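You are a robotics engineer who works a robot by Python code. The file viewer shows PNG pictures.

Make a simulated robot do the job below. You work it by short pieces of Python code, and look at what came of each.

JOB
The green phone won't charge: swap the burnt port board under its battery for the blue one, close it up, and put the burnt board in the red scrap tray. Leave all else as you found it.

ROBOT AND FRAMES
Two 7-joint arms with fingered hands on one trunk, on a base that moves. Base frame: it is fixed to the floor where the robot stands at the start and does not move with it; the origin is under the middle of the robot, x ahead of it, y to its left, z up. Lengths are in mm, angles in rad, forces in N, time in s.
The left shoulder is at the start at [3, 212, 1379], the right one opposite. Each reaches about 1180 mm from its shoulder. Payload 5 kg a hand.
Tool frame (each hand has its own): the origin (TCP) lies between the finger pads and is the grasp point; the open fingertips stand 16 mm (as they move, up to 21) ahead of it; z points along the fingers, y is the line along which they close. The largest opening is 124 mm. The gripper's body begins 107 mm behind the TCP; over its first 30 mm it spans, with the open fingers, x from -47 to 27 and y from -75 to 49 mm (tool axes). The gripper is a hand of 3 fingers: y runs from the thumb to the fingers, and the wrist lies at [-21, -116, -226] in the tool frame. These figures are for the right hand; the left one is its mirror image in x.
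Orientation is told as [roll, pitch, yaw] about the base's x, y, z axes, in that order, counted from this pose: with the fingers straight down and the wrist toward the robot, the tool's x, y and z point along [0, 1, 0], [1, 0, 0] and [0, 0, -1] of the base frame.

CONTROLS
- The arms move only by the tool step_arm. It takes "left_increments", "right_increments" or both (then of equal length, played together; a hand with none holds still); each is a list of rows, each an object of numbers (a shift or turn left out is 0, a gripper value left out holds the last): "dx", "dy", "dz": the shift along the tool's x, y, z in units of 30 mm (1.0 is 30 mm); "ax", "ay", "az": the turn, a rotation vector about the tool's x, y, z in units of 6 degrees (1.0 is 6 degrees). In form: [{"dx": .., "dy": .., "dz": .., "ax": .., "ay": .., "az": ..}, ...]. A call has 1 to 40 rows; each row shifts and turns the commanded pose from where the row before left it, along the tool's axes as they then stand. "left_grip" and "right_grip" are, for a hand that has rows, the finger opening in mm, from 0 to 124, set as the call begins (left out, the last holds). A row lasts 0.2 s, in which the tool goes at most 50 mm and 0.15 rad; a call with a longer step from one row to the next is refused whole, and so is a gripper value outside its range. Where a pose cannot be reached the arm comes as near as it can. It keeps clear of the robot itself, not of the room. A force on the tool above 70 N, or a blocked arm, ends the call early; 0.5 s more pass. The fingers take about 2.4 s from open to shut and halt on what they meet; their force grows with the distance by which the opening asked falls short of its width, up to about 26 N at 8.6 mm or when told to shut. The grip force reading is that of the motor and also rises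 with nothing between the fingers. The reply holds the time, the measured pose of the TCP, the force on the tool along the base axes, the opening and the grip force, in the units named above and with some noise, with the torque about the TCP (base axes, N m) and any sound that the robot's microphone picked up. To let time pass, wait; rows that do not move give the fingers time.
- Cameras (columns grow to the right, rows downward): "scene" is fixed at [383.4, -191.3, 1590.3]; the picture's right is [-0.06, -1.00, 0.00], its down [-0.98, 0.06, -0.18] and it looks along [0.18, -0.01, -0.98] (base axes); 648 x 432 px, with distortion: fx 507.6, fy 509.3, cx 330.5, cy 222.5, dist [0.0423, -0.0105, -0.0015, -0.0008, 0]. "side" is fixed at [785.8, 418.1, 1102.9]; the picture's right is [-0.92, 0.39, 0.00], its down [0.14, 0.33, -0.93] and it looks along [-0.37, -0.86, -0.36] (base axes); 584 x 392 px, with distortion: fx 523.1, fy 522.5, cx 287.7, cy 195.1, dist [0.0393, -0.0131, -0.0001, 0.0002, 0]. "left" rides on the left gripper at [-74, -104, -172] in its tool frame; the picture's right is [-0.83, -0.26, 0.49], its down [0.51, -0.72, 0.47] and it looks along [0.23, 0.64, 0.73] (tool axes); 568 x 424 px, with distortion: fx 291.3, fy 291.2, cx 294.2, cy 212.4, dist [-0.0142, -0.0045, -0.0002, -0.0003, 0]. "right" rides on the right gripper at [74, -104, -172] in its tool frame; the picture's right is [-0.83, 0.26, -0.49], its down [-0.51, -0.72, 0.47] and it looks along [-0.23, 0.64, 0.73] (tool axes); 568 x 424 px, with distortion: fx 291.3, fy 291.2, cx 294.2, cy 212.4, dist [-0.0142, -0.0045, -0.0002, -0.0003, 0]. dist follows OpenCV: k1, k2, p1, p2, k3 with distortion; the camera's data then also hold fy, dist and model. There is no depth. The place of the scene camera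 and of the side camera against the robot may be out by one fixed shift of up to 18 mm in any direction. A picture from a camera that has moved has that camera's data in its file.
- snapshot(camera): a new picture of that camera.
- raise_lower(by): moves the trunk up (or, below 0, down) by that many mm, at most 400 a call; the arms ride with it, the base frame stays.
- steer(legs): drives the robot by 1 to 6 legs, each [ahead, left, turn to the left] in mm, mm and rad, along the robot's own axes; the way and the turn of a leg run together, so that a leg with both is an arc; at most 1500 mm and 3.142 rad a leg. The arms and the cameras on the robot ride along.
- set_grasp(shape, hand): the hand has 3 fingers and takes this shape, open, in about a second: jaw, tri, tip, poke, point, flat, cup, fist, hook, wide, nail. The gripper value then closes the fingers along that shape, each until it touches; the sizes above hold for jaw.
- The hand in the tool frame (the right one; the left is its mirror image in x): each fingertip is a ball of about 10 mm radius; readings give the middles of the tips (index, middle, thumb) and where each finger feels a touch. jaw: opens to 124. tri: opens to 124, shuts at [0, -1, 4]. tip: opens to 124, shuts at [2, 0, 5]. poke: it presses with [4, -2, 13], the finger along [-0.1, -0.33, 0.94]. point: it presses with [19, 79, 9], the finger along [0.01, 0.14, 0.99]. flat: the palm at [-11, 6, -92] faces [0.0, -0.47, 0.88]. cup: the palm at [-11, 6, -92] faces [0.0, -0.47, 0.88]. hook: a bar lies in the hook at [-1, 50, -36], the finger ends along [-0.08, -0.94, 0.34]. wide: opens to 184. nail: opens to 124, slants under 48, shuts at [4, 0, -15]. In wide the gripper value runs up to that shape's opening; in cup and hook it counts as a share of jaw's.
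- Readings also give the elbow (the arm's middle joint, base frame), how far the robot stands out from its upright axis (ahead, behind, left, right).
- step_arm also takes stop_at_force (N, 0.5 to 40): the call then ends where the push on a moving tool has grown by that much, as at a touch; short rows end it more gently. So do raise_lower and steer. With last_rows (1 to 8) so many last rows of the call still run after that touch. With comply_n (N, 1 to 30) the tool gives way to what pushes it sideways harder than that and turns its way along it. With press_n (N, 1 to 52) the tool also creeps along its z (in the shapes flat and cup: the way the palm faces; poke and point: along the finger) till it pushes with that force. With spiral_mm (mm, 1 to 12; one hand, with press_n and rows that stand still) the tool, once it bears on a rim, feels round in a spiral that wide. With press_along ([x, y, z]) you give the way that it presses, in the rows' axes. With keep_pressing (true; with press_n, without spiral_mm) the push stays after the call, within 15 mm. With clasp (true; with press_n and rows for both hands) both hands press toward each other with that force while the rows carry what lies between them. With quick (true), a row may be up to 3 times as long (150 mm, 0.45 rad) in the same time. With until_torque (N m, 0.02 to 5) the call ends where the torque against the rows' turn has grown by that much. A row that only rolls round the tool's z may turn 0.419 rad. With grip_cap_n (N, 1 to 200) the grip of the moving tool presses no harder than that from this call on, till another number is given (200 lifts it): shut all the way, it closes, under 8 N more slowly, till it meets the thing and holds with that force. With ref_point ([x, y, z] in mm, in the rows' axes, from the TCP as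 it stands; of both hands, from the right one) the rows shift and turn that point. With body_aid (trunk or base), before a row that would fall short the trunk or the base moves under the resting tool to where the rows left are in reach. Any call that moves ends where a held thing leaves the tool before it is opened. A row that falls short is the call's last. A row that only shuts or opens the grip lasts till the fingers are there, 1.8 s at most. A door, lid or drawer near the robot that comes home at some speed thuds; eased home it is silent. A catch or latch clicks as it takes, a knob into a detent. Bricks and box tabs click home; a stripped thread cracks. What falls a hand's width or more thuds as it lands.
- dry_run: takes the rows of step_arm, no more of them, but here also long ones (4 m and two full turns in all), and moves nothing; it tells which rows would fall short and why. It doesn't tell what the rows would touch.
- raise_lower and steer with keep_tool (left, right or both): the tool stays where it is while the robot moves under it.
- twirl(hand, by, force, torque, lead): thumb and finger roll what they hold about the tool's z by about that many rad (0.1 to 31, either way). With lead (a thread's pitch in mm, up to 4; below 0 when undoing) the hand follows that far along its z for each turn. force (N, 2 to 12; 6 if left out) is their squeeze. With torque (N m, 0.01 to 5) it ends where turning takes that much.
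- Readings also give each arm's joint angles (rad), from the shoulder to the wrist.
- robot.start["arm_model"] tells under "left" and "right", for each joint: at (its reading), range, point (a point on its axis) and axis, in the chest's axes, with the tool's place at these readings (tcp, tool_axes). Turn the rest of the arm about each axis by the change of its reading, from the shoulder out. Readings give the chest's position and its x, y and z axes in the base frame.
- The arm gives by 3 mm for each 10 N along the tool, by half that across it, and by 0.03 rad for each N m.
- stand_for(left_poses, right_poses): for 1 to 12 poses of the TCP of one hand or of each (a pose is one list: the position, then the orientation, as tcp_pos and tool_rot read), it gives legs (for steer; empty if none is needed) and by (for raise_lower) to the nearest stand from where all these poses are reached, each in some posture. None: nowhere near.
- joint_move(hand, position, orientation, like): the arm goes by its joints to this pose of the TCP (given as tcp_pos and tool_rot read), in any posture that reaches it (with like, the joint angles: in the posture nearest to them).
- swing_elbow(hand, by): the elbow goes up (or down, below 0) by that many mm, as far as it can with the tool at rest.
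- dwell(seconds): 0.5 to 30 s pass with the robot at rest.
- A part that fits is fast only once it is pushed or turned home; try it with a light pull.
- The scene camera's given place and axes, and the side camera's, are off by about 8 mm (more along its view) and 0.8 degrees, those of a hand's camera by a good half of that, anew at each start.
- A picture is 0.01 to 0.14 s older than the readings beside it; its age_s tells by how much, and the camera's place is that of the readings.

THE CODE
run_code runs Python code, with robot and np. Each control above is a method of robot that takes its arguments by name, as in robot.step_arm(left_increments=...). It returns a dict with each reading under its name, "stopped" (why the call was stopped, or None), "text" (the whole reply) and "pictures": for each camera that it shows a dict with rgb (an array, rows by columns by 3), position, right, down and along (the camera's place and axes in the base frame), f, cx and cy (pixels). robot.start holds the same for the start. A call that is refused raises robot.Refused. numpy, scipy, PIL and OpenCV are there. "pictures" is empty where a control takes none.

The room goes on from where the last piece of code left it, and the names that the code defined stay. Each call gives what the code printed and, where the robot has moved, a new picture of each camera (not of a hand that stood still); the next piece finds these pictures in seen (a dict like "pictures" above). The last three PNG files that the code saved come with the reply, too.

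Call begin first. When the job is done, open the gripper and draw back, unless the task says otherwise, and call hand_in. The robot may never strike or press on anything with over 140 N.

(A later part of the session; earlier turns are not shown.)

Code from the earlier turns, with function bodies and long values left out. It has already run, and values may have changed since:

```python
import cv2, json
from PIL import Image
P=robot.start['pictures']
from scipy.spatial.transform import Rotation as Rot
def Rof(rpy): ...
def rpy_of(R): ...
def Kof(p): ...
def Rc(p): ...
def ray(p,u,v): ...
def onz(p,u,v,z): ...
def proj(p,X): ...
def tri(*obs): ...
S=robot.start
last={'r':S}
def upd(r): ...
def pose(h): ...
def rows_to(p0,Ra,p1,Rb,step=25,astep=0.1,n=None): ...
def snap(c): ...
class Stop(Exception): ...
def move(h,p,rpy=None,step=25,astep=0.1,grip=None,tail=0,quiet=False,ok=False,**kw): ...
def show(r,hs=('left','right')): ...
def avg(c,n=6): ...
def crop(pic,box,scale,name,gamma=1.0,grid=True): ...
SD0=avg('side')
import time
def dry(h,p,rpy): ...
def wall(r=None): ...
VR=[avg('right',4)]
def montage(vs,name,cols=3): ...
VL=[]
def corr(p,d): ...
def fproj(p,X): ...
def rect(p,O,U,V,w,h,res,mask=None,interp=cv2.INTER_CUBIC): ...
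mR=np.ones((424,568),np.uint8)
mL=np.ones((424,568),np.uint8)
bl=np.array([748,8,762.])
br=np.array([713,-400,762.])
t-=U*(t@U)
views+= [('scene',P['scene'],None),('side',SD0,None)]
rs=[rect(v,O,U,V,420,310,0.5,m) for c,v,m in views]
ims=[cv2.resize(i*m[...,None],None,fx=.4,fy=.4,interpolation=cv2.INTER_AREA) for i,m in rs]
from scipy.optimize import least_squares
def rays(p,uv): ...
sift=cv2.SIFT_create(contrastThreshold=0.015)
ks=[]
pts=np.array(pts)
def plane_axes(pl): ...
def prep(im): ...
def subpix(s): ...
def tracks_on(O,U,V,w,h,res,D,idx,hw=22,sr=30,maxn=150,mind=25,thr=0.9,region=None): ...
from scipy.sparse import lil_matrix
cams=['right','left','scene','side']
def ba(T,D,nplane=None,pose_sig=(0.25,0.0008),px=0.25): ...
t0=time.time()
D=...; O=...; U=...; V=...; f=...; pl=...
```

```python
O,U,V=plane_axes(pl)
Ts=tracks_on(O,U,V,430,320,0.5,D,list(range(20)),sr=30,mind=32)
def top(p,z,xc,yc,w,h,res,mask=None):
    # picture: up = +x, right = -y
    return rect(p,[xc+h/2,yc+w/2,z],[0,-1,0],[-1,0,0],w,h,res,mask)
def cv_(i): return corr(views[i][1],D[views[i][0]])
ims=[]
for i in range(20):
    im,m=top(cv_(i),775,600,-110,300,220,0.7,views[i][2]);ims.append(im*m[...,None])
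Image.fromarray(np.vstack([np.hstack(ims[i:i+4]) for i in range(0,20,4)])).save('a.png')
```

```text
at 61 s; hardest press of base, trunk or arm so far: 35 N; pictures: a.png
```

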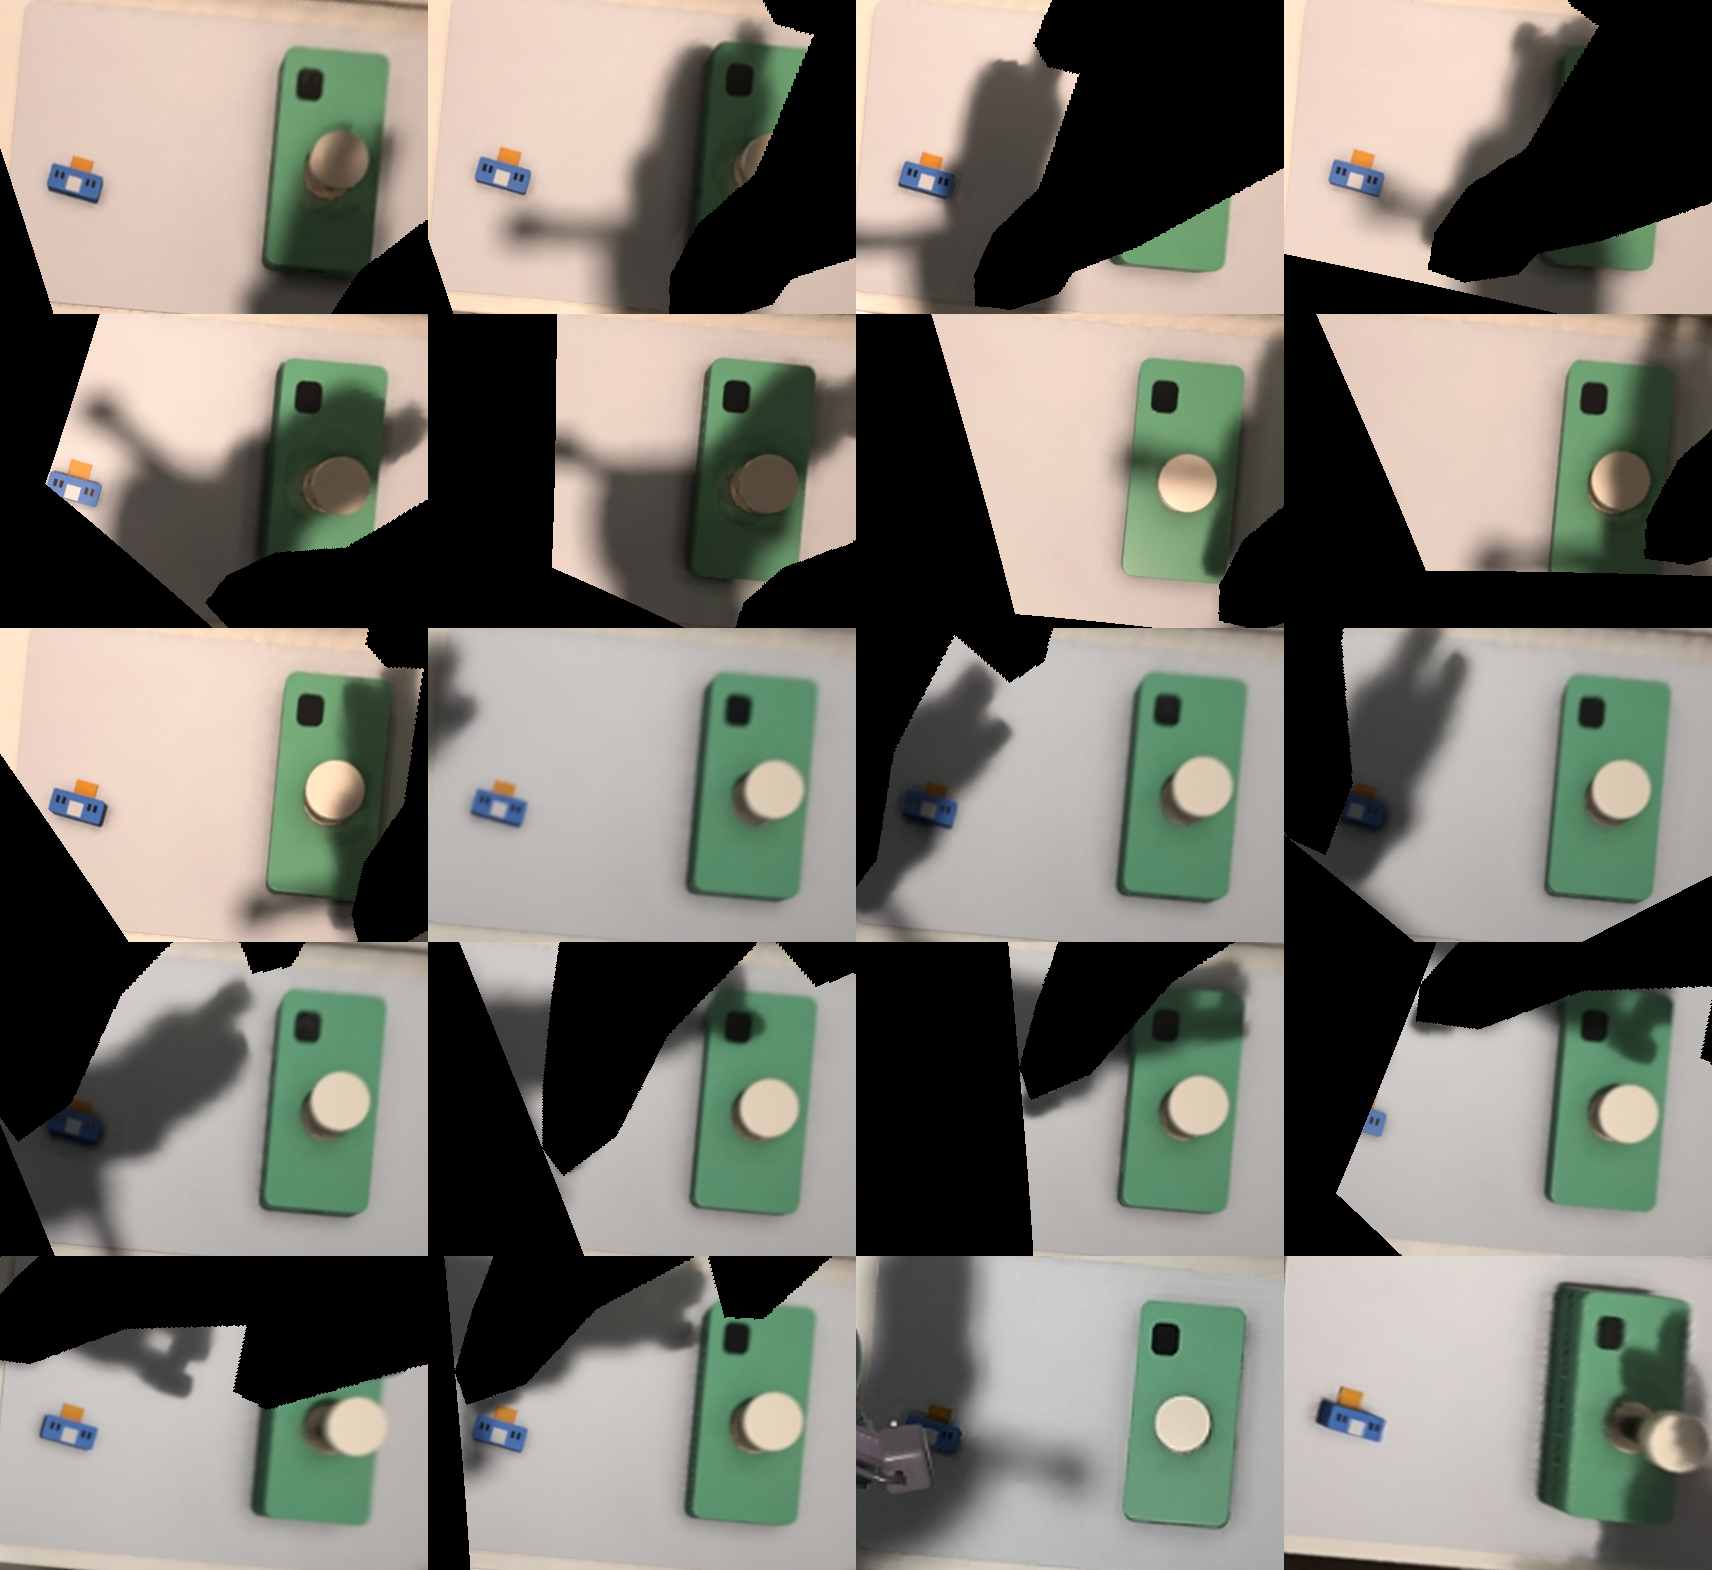

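```python
def track_pt(X,ref,idx,half=12,sr=12,res=0.25,thr=0.8,vs=None):
    X=np.array(X,float);W=2*(half+sr);ob=[]
    im,m=top(cv_(ref),X[2],X[0],X[1],W,W,res,views[ref][2]);n=int(half/res);c=int(W/2/res)
    pr=lambda im:cv2.GaussianBlur(np.log(im.astype(np.float32)+10),(0,0),2)
    tp=pr(im)[c-n:c+n+1,c-n:c+n+1];tp=tp-tp.mean((0,1))
    for i in idx:
        im,m=top(cv_(i),X[2],X[0],X[1],W,W,res,views[i][2])
        b=subpix(cv2.matchTemplate(pr(im),tp,cv2.TM_CCOEFF_NORMED))
        if b is None or b[2]<thr: continue
        x,y=int(b[0]),int(b[1])
        if m[y:y+2*n+1,x:x+2*n+1].min()==0: continue
        Y=X+np.array([-(b[1]+n-c)*res,-(b[0]+n-c)*res,0])
        ob.append((i,fproj(cv_(i),Y[None])[0]))
    return X,ob
allv=list(range(20))
g=[[651,-176.5,775],[590,-190.5,791],[585,-11.5,769]]
for it in range(2):
    Tt=[track_pt(g[0],6,allv,13,thr=.93),track_pt(g[1],11,allv,22,sr=20,thr=.85),track_pt(g[2],17,allv,7.5,thr=.85)]
    Tt+=[track_pt(np.array(g[2])+[3,11,0],17,allv,5,sr=5,thr=.85),track_pt(np.array(g[2])+[-1.5,-12,0],17,allv,5,sr=5,thr=.85)]
    print([[i for i,u in t[1]] for t in Tt])
    O,U,V=plane_axes(pl);Ts=tracks_on(O,U,V,430,320,0.5,D,allv,sr=30 if it==0 else 12,mind=32)
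    D,E,X=ba(Tt*3+Ts,D);print(X[:5]);g=X[:3]
print(np.abs(E).max(0))
for t,x in zip(Tt[:3],X): print([(i,np.round(fproj(cv_(i),x[None])[0]-u,1).tolist()) for i,u in t[1]])
```

```text
[[0, 1, 5, 6, 7, 8, 9, 10, 11, 12, 17, 18], [9, 10, 11, 12, 13, 14, 15, 17, 18], [0, 1, 2, 3, 8, 9, 11, 12, 16, 17], [0, 1, 2, 3, 8, 9, 10, 12, 16, 17], [0, 1, 3, 9, 10, 15, 16, 17, 18]]
it 21 n 142 1128 med px 0.07080316260910463 {'right': 566, 'left': 481, 'scene': 74, 'side': 7}
right [1.17 3.72 3.15] [-0.26  0.3   0.11] sd [0.37 0.36 0.44]
left [ 1.06 -2.64  4.1 ] [-0.34  0.18  0.32] sd [0.35 0.39 0.45]
scene [ 7.7   7.72 22.31] [0.23 0.49 0.42] sd [1.73 2.05 1.13]
side [ 4.09  8.04 12.32] [0.15 0.11 0.16] sd [2.21 1.76 1.79]
[[ 650.44 -177.28  774.75]
 [ 589.75 -191.28  791.85]
 [ 584.37  -12.25  768.81]
 [ 587.14   -1.64  769.34]
 [ 582.87  -24.37  769.06]]
[[0, 1, 5, 6, 7, 8, 9, 10, 11, 12, 14, 17, 18, 19], [9, 10, 11, 12, 13, 14, 15, 17, 18], [0, 1, 2, 3, 8, 9, 11, 16, 17], [0, 1, 2, 3, 8, 9, 10, 12, 16, 17, 19], [0, 1, 3, 9, 10, 15, 16, 17, 19]]
it 17 n 140 1190 med px 0.07615042727090515 {'right': 550, 'left': 475, 'scene': 69, 'side': 96}
right [1.22 3.64 3.13] [-0.26  0.29  0.11] sd [0.37 0.36 0.44]
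left [ 1.02 -2.77  4.09] [-0.35  0.18  0.31] sd [0.35 0.39 0.45]
scene [ 7.62  6.82 22.25] [0.18 0.49 0.43] sd [1.7  2.03 1.14]
side [ 4.05  8.47 12.59] [0.16 0.12 0.24] sd [0.9  0.78 0.84]
[[ 650.04 -177.8   774.81]
 [ 590.19 -192.2   791.99]
 [ 583.75  -13.06  769.06]
 [ 586.6    -2.41  769.37]
 [ 582.27  -25.14  769.28]]
[0.59 0.98 0.94 0.   0.   0.  ]
[(0, [-0.2, -0.6]), (1, [-1.0, 1.4]), (5, [0.7, 0.4]), (6, [0.5, 0.5]), (7, [-0.3, -0.8]), (8, [-0.8, 0.4]), (9, [0.3, 0.5]), (10, [0.1, 1.1]), (11, [0.3, -0.9]), (12, [-0.4, -0.9]), (14, [0.2, 0.1]), (17, [0.7, -0.7]), (18, [0.0, 0.1]), (19, [0.0, 0.0])]
[(9, [0.2, 0.4]), (10, [0.0, 1.1]), (11, [0.2, -0.8]), (12, [-0.2, -1.3]), (13, [-1.1, 0.3]), (14, [0.2, 0.3]), (15, [-0.2, 0.6]), (17, [0.7, -0.8]), (18, [0.1, 0.0])]
[(0, [-0.4, -1.1]), (1, [-1.9, 2.3]), (2, [-0.0, -0.8]), (3, [1.0, -0.2]), (8, [-0.2, 0.9]), (9, [-0.0, 0.3]), (11, [0.2, -1.3]), (16, [0.2, 0.2]), (17, [0.6, -1.1])]
at 61 s; hardest press of base, trunk or arm so far: 35 N; pictures: none, as the robot has not moved
```

```python
D2,E2,X2=ba(Tt*3+Ts,D,pose_sig=(0.5,0.002),px=0.15)
for i,e in enumerate(E2): print(i,views[i][0],e[:3],e[3:]*1000,views[i][1]['age_s'])
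print(X2[:3])
np.set_printoptions(precision=4)
for k in range(3):
    p=snap('left');print(p['position'],p['along'],p['age_s'])
for k in range(4):
    r=upd(robot.dwell(seconds=0.5));p=snap('left');print(r['left_tcp_pos'],r['left_tool_rot'],p['position'],p['along'],p['age_s'])
np.set_printoptions(precision=2)
```

```text
it 13 n 140 1190 med px 0.06508872617520109 {'right': 550, 'left': 475, 'scene': 69, 'side': 96}
right [1.45 3.31 2.68] [-0.28  0.31  0.09] sd [0.6  0.57 0.74]
left [ 0.6  -2.8   3.65] [-0.31  0.21  0.29] sd [0.57 0.62 0.75]
scene [ 7.22  6.96 21.08] [0.19 0.51 0.43] sd [1.41 1.62 1.62]
side [ 3.86  8.41 11.92] [0.19 0.12 0.25] sd [1.3  1.24 1.34]
0 right [-0.34 -0.72 -0.48] [0.16 0.39 0.25] 0.093
1 right [-0.66  1.3  -0.66] [-1.3  -1.73 -0.24] 0.083
2 right [-0.25 -0.29 -0.68] [ 1.99  0.96 -0.36] 0.079
3 right [ 0.48 -0.33 -0.39] [0.26 1.38 0.76] 0.076
4 right [ 0.52 -0.28 -0.19] [-0.05  0.29  1.56] 0.104
5 right [0.09 0.15 0.68] [-0.64  1.7  -0.44] 0.1
6 right [ 0.72  0.35 -0.2 ] [-0.24 -0.46 -1.12] 0.096
7 right [-0.27 -0.46  0.92] [ 0.37 -0.53  0.71] 0.092
8 right [-0.28  0.28  1.01] [-0.66 -1.89 -1.09] 0.072
9 left [ 0.23 -0.01  0.28] [-1.37  0.21  0.57] 0.073
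10 left [0.41 0.33 0.96] [-1.96  0.33 -0.23] 0.069
11 left [ 0.12 -0.14  0.57] [ 1.96  0.75 -1.4 ] 0.099
12 left [-0.61 -0.62 -1.3 ] [0.95 0.12 1.24] 0.095
13 left [-0.69  0.37 -0.48] [ 0.72 -1.54 -0.3 ] 0.091
14 left [-0.04 -0.14  0.32] [-0.68  1.02  1.9 ] 0.088
15 left [-0.13  0.23 -0.37] [-1.13 -0.32  0.73] 0.083
16 left [ 0.18  0.24 -0.4 ] [-0.   -0.81 -1.57] 0.08
17 left [ 0.55 -0.27  0.41] [ 1.41  0.31 -0.84] 0.076
18 scene [0.03 0.03 0.08] [0.07 0.18 0.15] 0.076
19 side [0.02 0.03 0.05] [0.07 0.04 0.09] 0.075
[[ 650.18 -177.97  775.08]
 [ 590.23 -192.28  792.37]
 [ 583.78  -13.04  769.32]]
[ 514.8    0.8 1021.3] [ 0.4477 -0.5081 -0.7358] 0.076
[ 514.8    0.8 1021.3] [ 0.4477 -0.5081 -0.7358] 0.076
[ 514.8    0.8 1021.3] [ 0.4477 -0.5081 -0.7358] 0.076
[622.2, -71.1, 848.6] [0.001, 0.006, -1.201] [ 514.7    0.8 1021.3] [ 0.4477 -0.5085 -0.7355] 0.085
[622.2, -71.0, 848.5] [0.001, 0.006, -1.201] [ 514.7    0.8 1021.2] [ 0.4476 -0.5084 -0.7356] 0.094
[622.2, -71.0, 848.5] [0.001, 0.006, -1.201] [ 514.7    0.8 1021.2] [ 0.4476 -0.5084 -0.7356] 0.07
[622.2, -71.0, 848.5] [0.001, 0.006, -1.201] [ 514.7    0.8 1021.2] [ 0.4476 -0.5084 -0.7356] 0.079
at 63 s; hardest press of base, trunk or arm so far: 35 N; pictures: scene, side
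```

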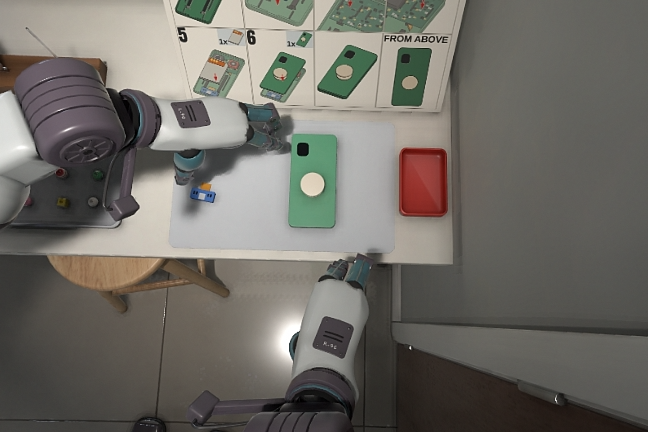

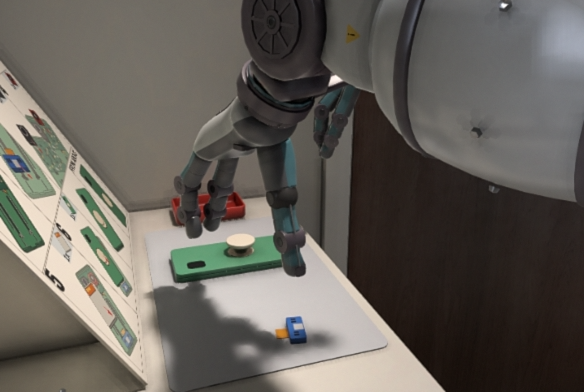

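```python
D=D2;EV=E2
def cv_(i): return corr(corr(views[i][1],EV[i]),D[views[i][0]])
def topshow(ps,z,xc,yc,w,h,res,name,gamma=0.8,cols=None,marks=None,st=10):
    ims=[]
    for p in ps:
        im,m=top(p,z,xc,yc,w,h,res);im=(255*(im/255.)**gamma).astype(np.uint8).copy()
        for y in range(int(np.ceil((yc-w/2)/st))*st,int(yc+w/2),st):
            X=int(round((yc+w/2-y)/res));cv2.line(im,(X,0),(X,8),(255,255,0),1)
            if (y//st)%2==0 or res<0.2: cv2.putText(im,str(y),(X-18,20),0,0.4,(255,255,0),1)
        for x in range(int(np.ceil((xc-h/2)/st))*st,int(xc+h/2),st):
            Y=int(round((xc+h/2-x)/res));cv2.line(im,(0,Y),(8,Y),(255,255,0),1);cv2.putText(im,str(x),(10,Y+4),0,0.4,(255,255,0),1)
        for mk in (marks or []):
            q=np.array([[(yc+w/2-a[1])/res,(xc+h/2-a[0])/res] for a in mk])
            cv2.polylines(im,[np.round(q*16).astype(np.int32)],True,(255,0,0),1,cv2.LINE_AA,4)
        ims.append(im)
    cols=cols or len(ims)
    while len(ims)%cols: ims.append(ims[0]*0)
    Image.fromarray(np.vstack([np.hstack(ims[i:i+cols]) for i in range(0,len(ims),cols)])).save(name)
def box(c,yaw,L,W):
    u=np.array([np.cos(yaw),np.sin(yaw)]);v=np.array([-u[1],u[0]]);c=np.array(c[:2])
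    return [c+a*L/2*u+b*W/2*v for a,b in((1,1),(1,-1),(-1,-1),(-1,1))]
topshow([cv_(6),cv_(8),cv_(18)],775,597,-192,110,180,0.2,'a.png',marks=[box([597.5,-193],-0.085,152,73)])
r=move('left',[540,80,930],[0,0,-0.75],step=20,astep=0.08)
r=upd(robot.set_grasp(shape='tri',hand='right'));print(r['right_fingertips'])
r=move('right',pose('right')[0],grip=60,tail=8);print(r['right_fingertips'])
```

```text
t 65.8 stopped: None
  left pos [538.8, 82.2, 928.6] rot [-0.004, -0.004, -0.749] F [0.6, 0.1, -0.5] T [-0.03, -0.03, 0.02] gap 123.6 gf 0.0 elb [351.0, 586.9, 1027.6]
[[11.9, 70.8, 3.6], [-11.1, 72.0, 5.0], [-0.2, -72.3, 1.2]]
t 69.8 stopped: None
  right pos [379.5, -198.8, 890.2] rot [-0.002, 0.0, -0.447] F [-0.9, 0.3, 0.0] T [0.03, 0.0, -0.01] gap 60.0 gf 0.1 elb [-156.4, -200.9, 977.7]
  * left_mean force [-0.02, 0.08, -0.04]
  * right_mean force [0.12, 0.11, 0.12]
[[11.8, 40.1, 3.9], [-12.8, 40.6, 6.6], [0.5, -41.0, 3.7]]
at 70 s; hardest press of base, trunk or arm so far: 35 N; pictures: scene, right, left, side, a.png
```

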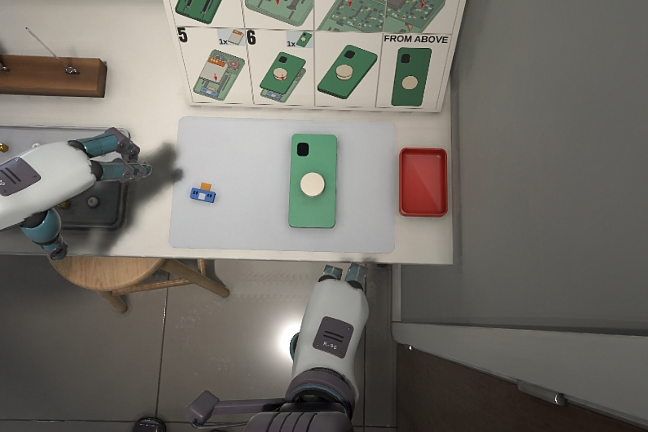

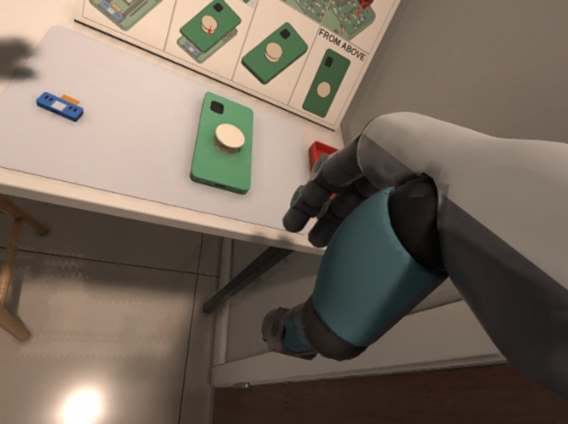

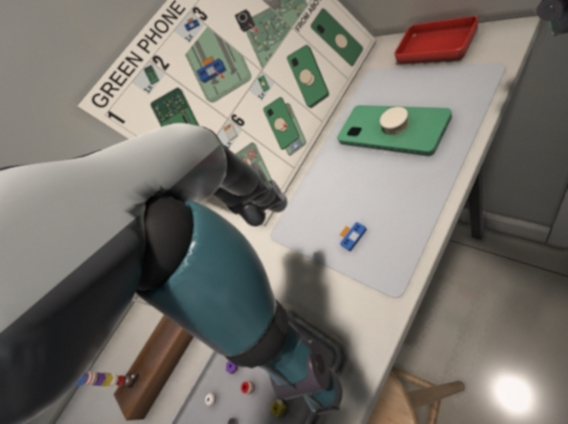

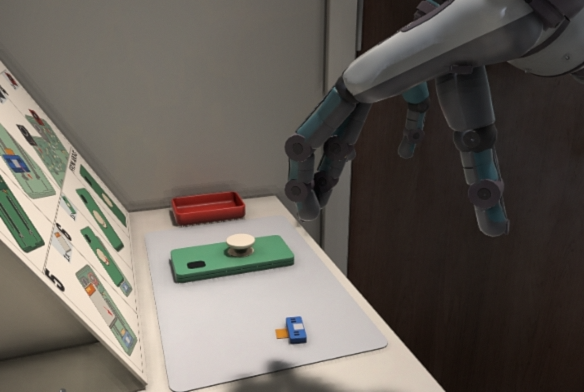

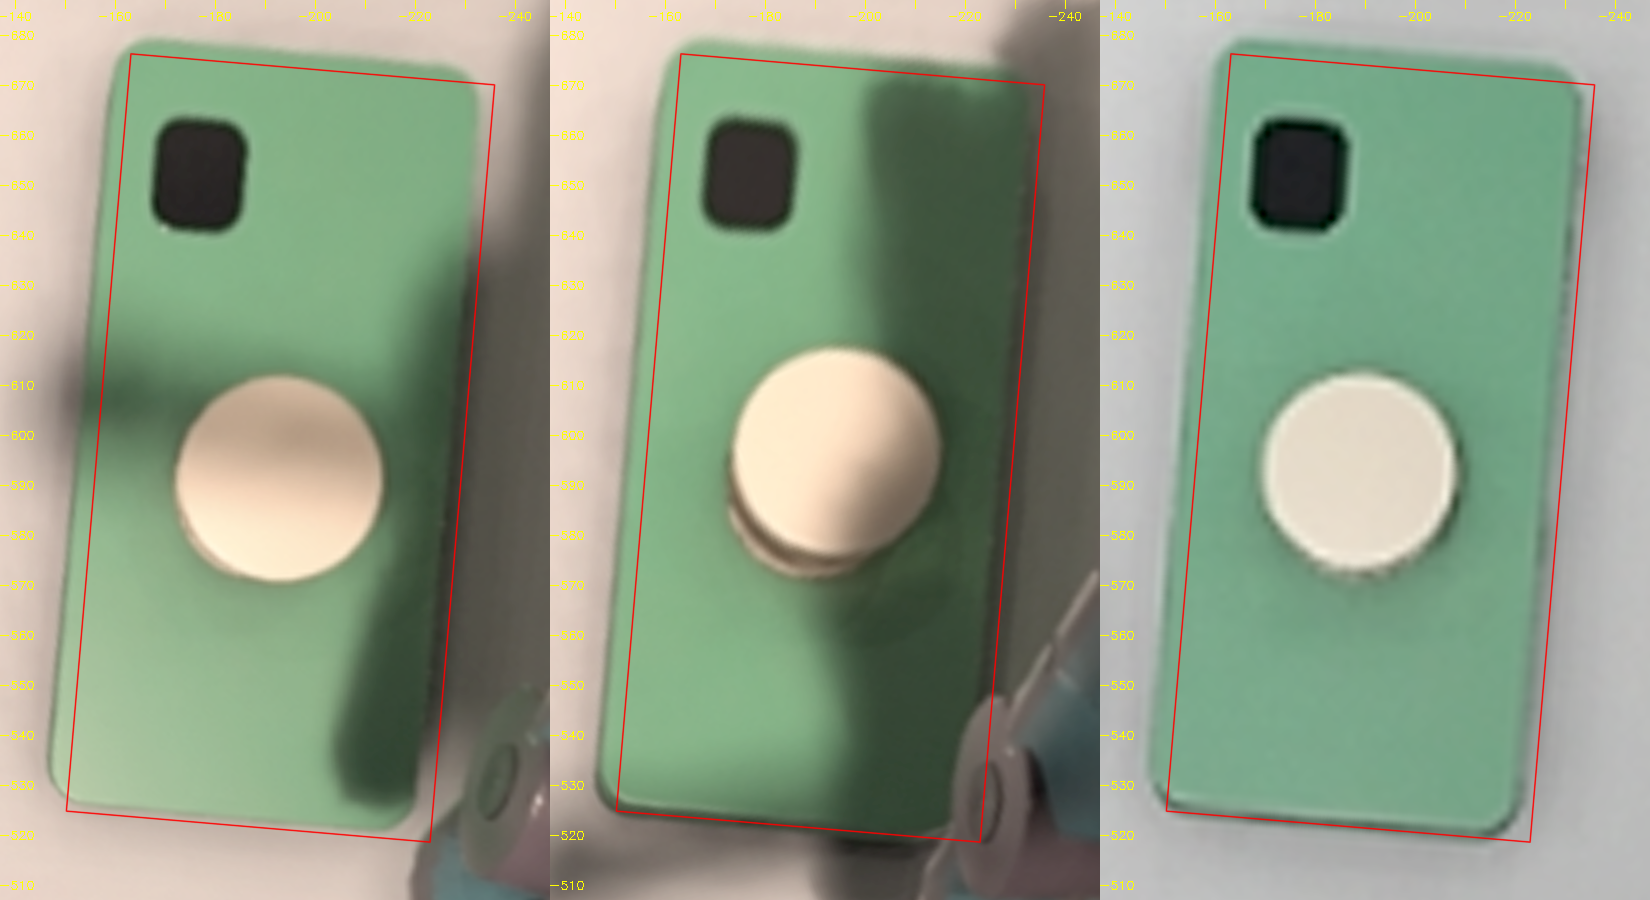

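```python
def cam(c,n=3): return corr(avg(c,n),D[c])
def servo(h,p,rpy,tol=0.4,n=3,**kw):
    for k in range(n):
        p0,Ra=pose(h)
        if np.linalg.norm(p0-np.array(p))<tol and np.linalg.norm(Rot.from_matrix(Ra.T@Rof(rpy)).as_rotvec())<0.003: break
        move(h,p,rpy,tail=2,quiet=True,**kw)
    show(last['r'],(h,)); return last['r']
YK=-0.5
KN=np.array([588.3,-188.5])-1.0*np.array([np.cos(YK),np.sin(YK)])
S0=cam('side',6);SC0=cam('scene',6);L0=cam('left',6)
r=move('right',[KN[0],KN[1],850],[0,0,YK],step=15,astep=0.07);print(wall())
r=servo('right',[KN[0],KN[1],815],[0,0,YK],step=8)
r=move('right',[KN[0],KN[1],794],[0,0,YK],step=3,stop_at_force=4,tail=2)
crop(avg('side',3),(160,180,320,300),7,'a.png',0.7)
crop(avg('right',3),(170,170,350,380),5,'b.png',0.7)
```

```text
t 73.3 stopped: None
  right pos [587.2, -190.1, 849.4] rot [0.001, 0.003, -0.499] F [0.1, -0.8, -0.3] T [-0.03, 0.02, -0.01] gap 60.0 gf 0.1 elb [49.7, -155.1, 955.4]
114.37300000000002
t 76.5 stopped: None
  right pos [587.0, -189.2, 814.3] rot [-0.002, -0.004, -0.496] F [-0.5, 0.1, -0.5] T [0.01, 0.02, 0.04] gap 60.0 gf 0.0 elb [39.4, -151.1, 952.8]
  * left_mean force [0.0, -0.13, 0.32]
  * right_mean force [0.25, 0.16, -0.02]
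t 78.5 stopped: None
  right pos [587.1, -187.4, 793.4] rot [0.005, 0.003, -0.504] F [-0.6, -0.2, 0.9] T [0.01, -0.03, -0.01] gap 60.0 gf 0.0 elb [35.3, -145.1, 949.4]
  * left_mean force [0.14, -0.11, -0.26]
  * right_mean force [-0.01, -0.32, 0.5]
at 79 s; hardest press of base, trunk or arm so far: 35 N; pictures: scene, right, side, a.png, b.png
```

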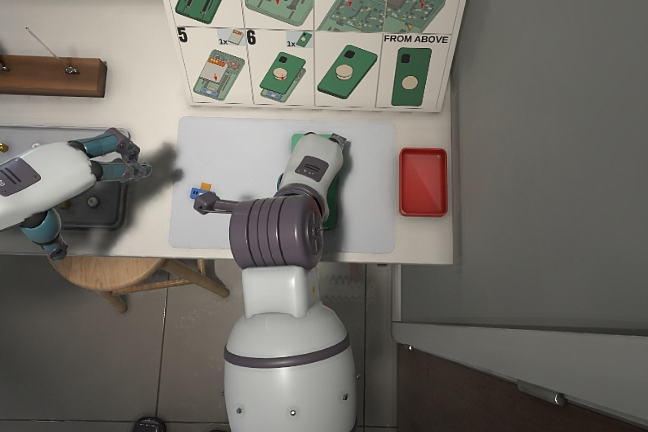

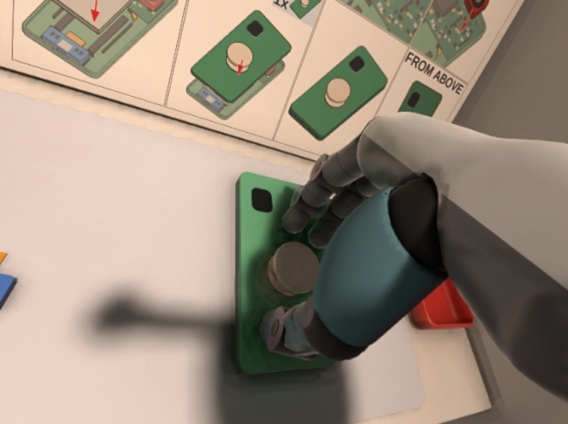

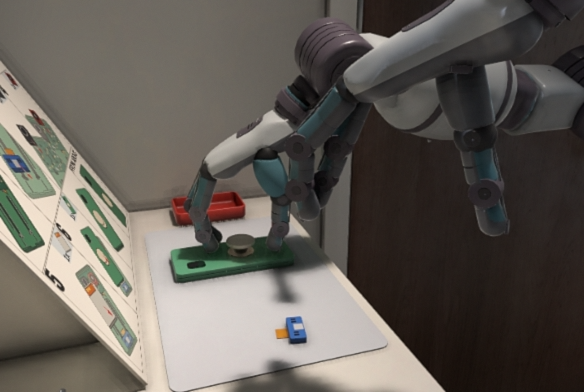

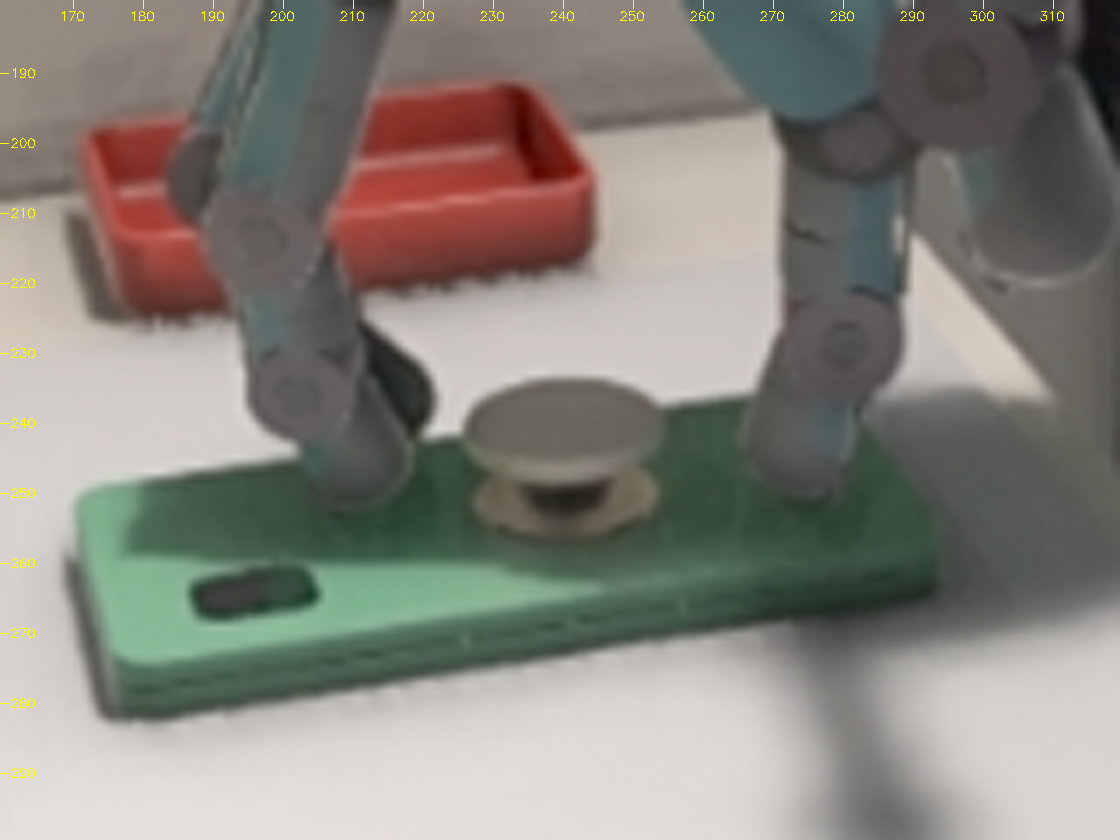

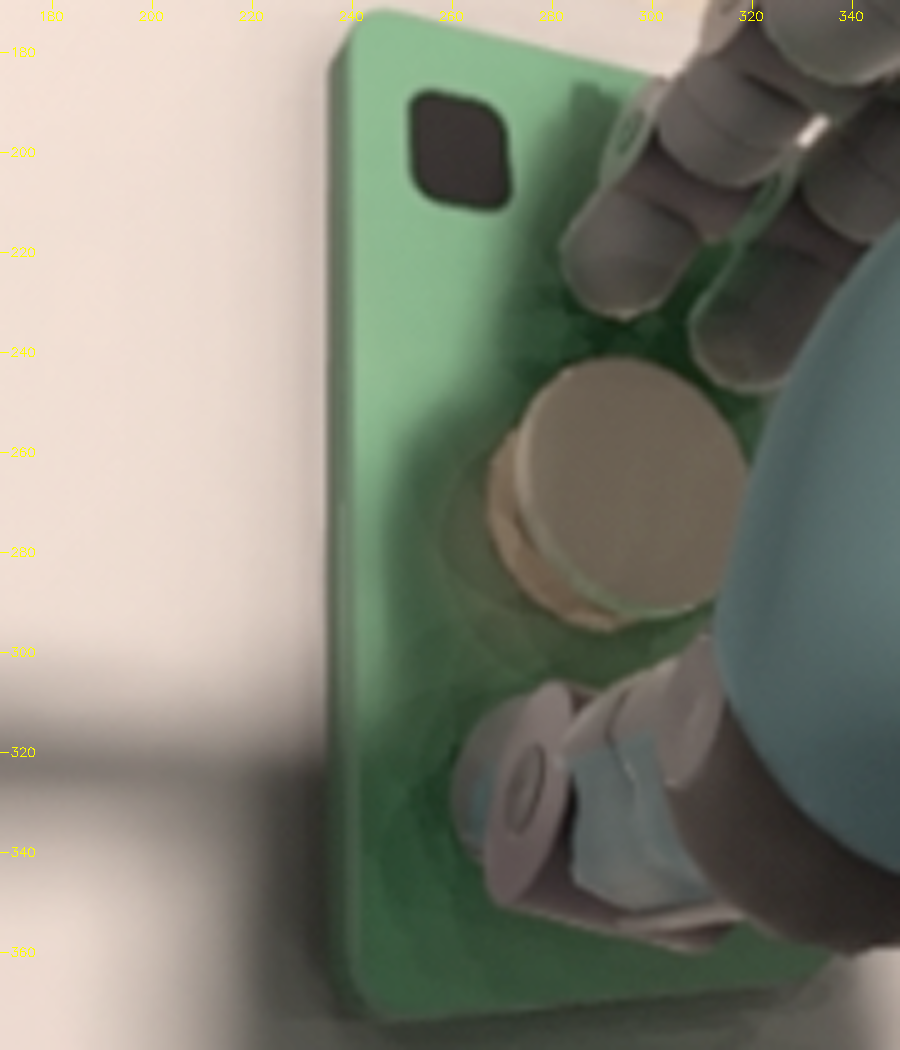

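```python
RK_open=cam('right',4)
def hold(h,n=3,grip=None,ok=False,**kw):
    a={h+'_increments':[dict(dx=0.)]*n}
    if grip is not None: a[h+'_grip']=grip
    r=upd(robot.step_arm(**a,**kw));show(r,(h,));print('  tips',r[h+'_fingertips'])
    if r['stopped'] and not ok: raise Stop(r['stopped'])
    return r
r=hold('right',6,grip=44)
r=hold('right',10,grip=0,grip_cap_n=14)
RK0=cam('right',4);GK=pose('right')
crop(avg('side',3),(160,180,320,300),7,'a.png',0.7)
crop(RK0,(170,170,350,380),5,'b.png',0.7)
```

```text
t 80.5 stopped: None
  right pos [587.0, -187.5, 793.4] rot [0.005, 0.003, -0.504] F [0.3, -0.2, -0.1] T [0.0, -0.01, -0.01] gap 42.5 gf 0.0 elb [35.3, -145.1, 949.4]
  * left_mean force [-0.06, 0.16, -0.07]
  * right_mean force [-0.07, -0.01, 0.18]
  tips [[11.5, 31.4, 4.4], [-12.9, 31.5, 4.7], [-0.3, -32.4, 3.2]]
t 83.5 stopped: None
  right pos [587.1, -187.6, 793.0] rot [0.005, 0.003, -0.504] F [-0.3, -0.3, -0.4] T [0.03, 0.01, 0.01] gap 31.3 gf 9.5 elb [35.3, -145.1, 949.4]
  * left_mean force [0.06, 0.03, 0.07]
  * right_mean force [0.15, -0.14, 0.05]
  * right_touch [[7.9, 17.9, 4.1], [-10.5, 18.5, 4.2], [0.3, -17.5, 2.7]]
  tips [[12.2, 25.0, 3.6], [-11.9, 24.6, 4.2], [1.0, -25.5, 2.0]]
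at 84 s; hardest press of base, trunk or arm so far: 35 N; pictures: scene, right, side, a.png, b.png
```

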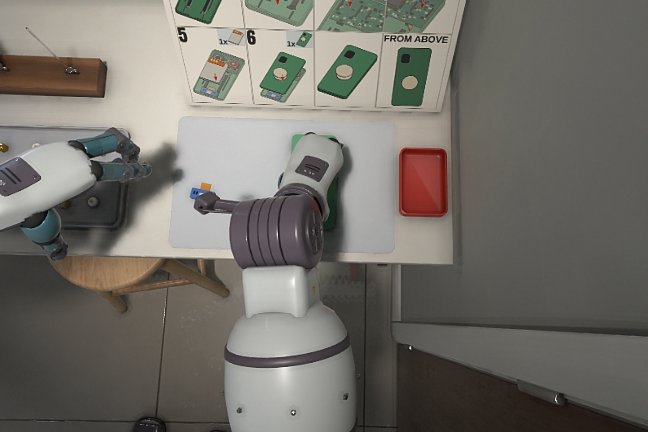

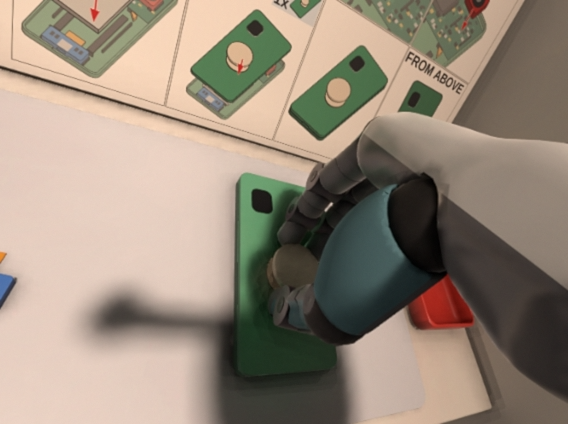

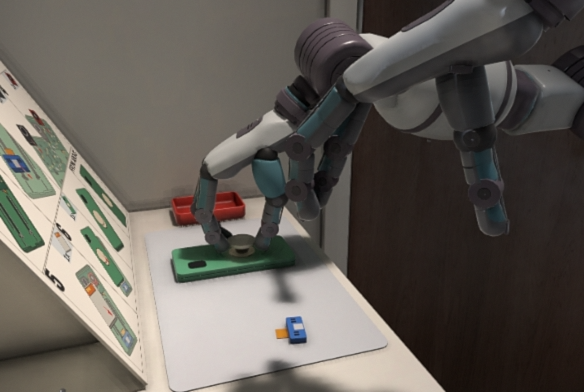

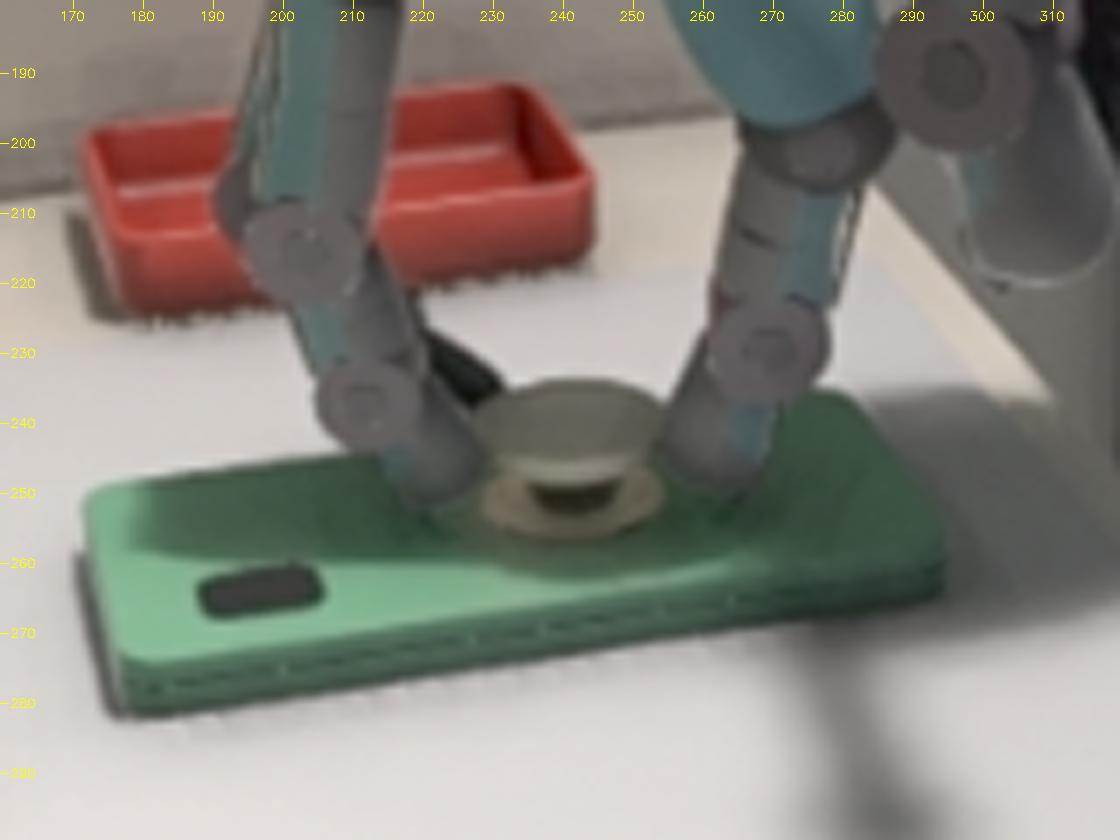

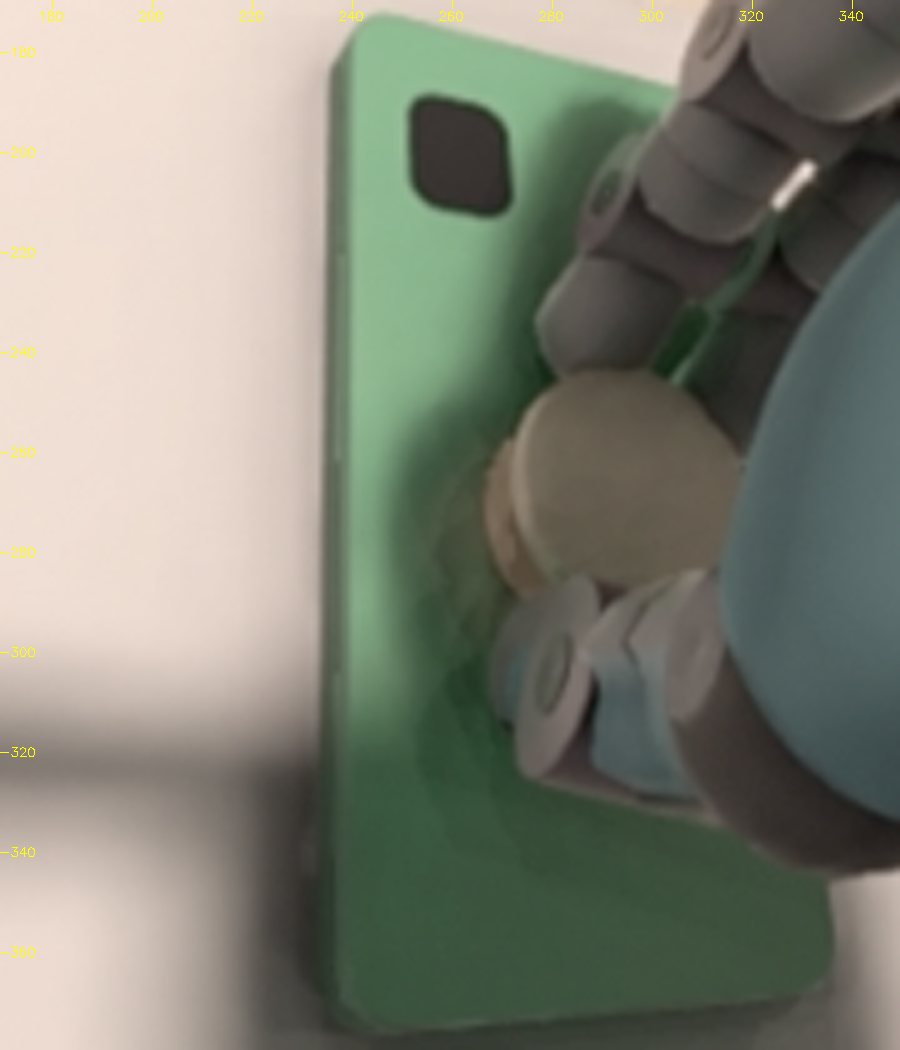

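```python
def rel(h,d,n=1,tail=3,ok=False,quiet=False,**kw):
    p0,Ra=pose(h);dd=Ra.T@np.array(d,float)/n/30
    rows=[dict(dx=float(dd[0]),dy=float(dd[1]),dz=float(dd[2]))]*n+[dict(dx=0.)]*tail
    r=upd(robot.step_arm(**{h+'_increments':rows},**kw))
    if quiet and not r['stopped']:
        print(r[h+'_tcp_pos'],r[h+'_tool_rot'],'Fm',r.get(h+'_mean force'),'T',r[h+'_ft_torque'],'gap',r[h+'_finger_gap'],{k:v for k,v in r.items() if k not in S and not any(s in k for s in('mean force','so far','joints allow','touch'))})
    else: show(r,(h,))
    if r['stopped'] and not ok: raise Stop(r['stopped'])
    return r
S1=cam('side',6)
ims=[]
for k in range(3):
    r=rel('right',[0,0,2],2,tail=5,quiet=True,stop_at_force=10)
    ims.append(avg('side',3)['rgb'][225:295,160:310])
crop(np.vstack(ims),(0,0,150,210),6,'a.png',0.7,grid=False)
```

```text
[586.4, -187.3, 796.1] [0.005, 0.003, -0.504] Fm [0.08, -0.08, -1.5] T [0.01, -0.01, 0.0] gap 31.6 {}
[586.2, -188.3, 797.4] [0.005, 0.003, -0.504] Fm [0.01, 0.03, -1.8] T [-0.01, 0.02, 0.01] gap 30.6 {}
[587.0, -188.8, 798.5] [0.005, 0.003, -0.504] Fm [0.02, 0.02, -1.71] T [-0.02, 0.03, 0.01] gap 30.6 {}
at 89 s; hardest press of base, trunk or arm so far: 35 N; pictures: scene, right, side, a.png
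```

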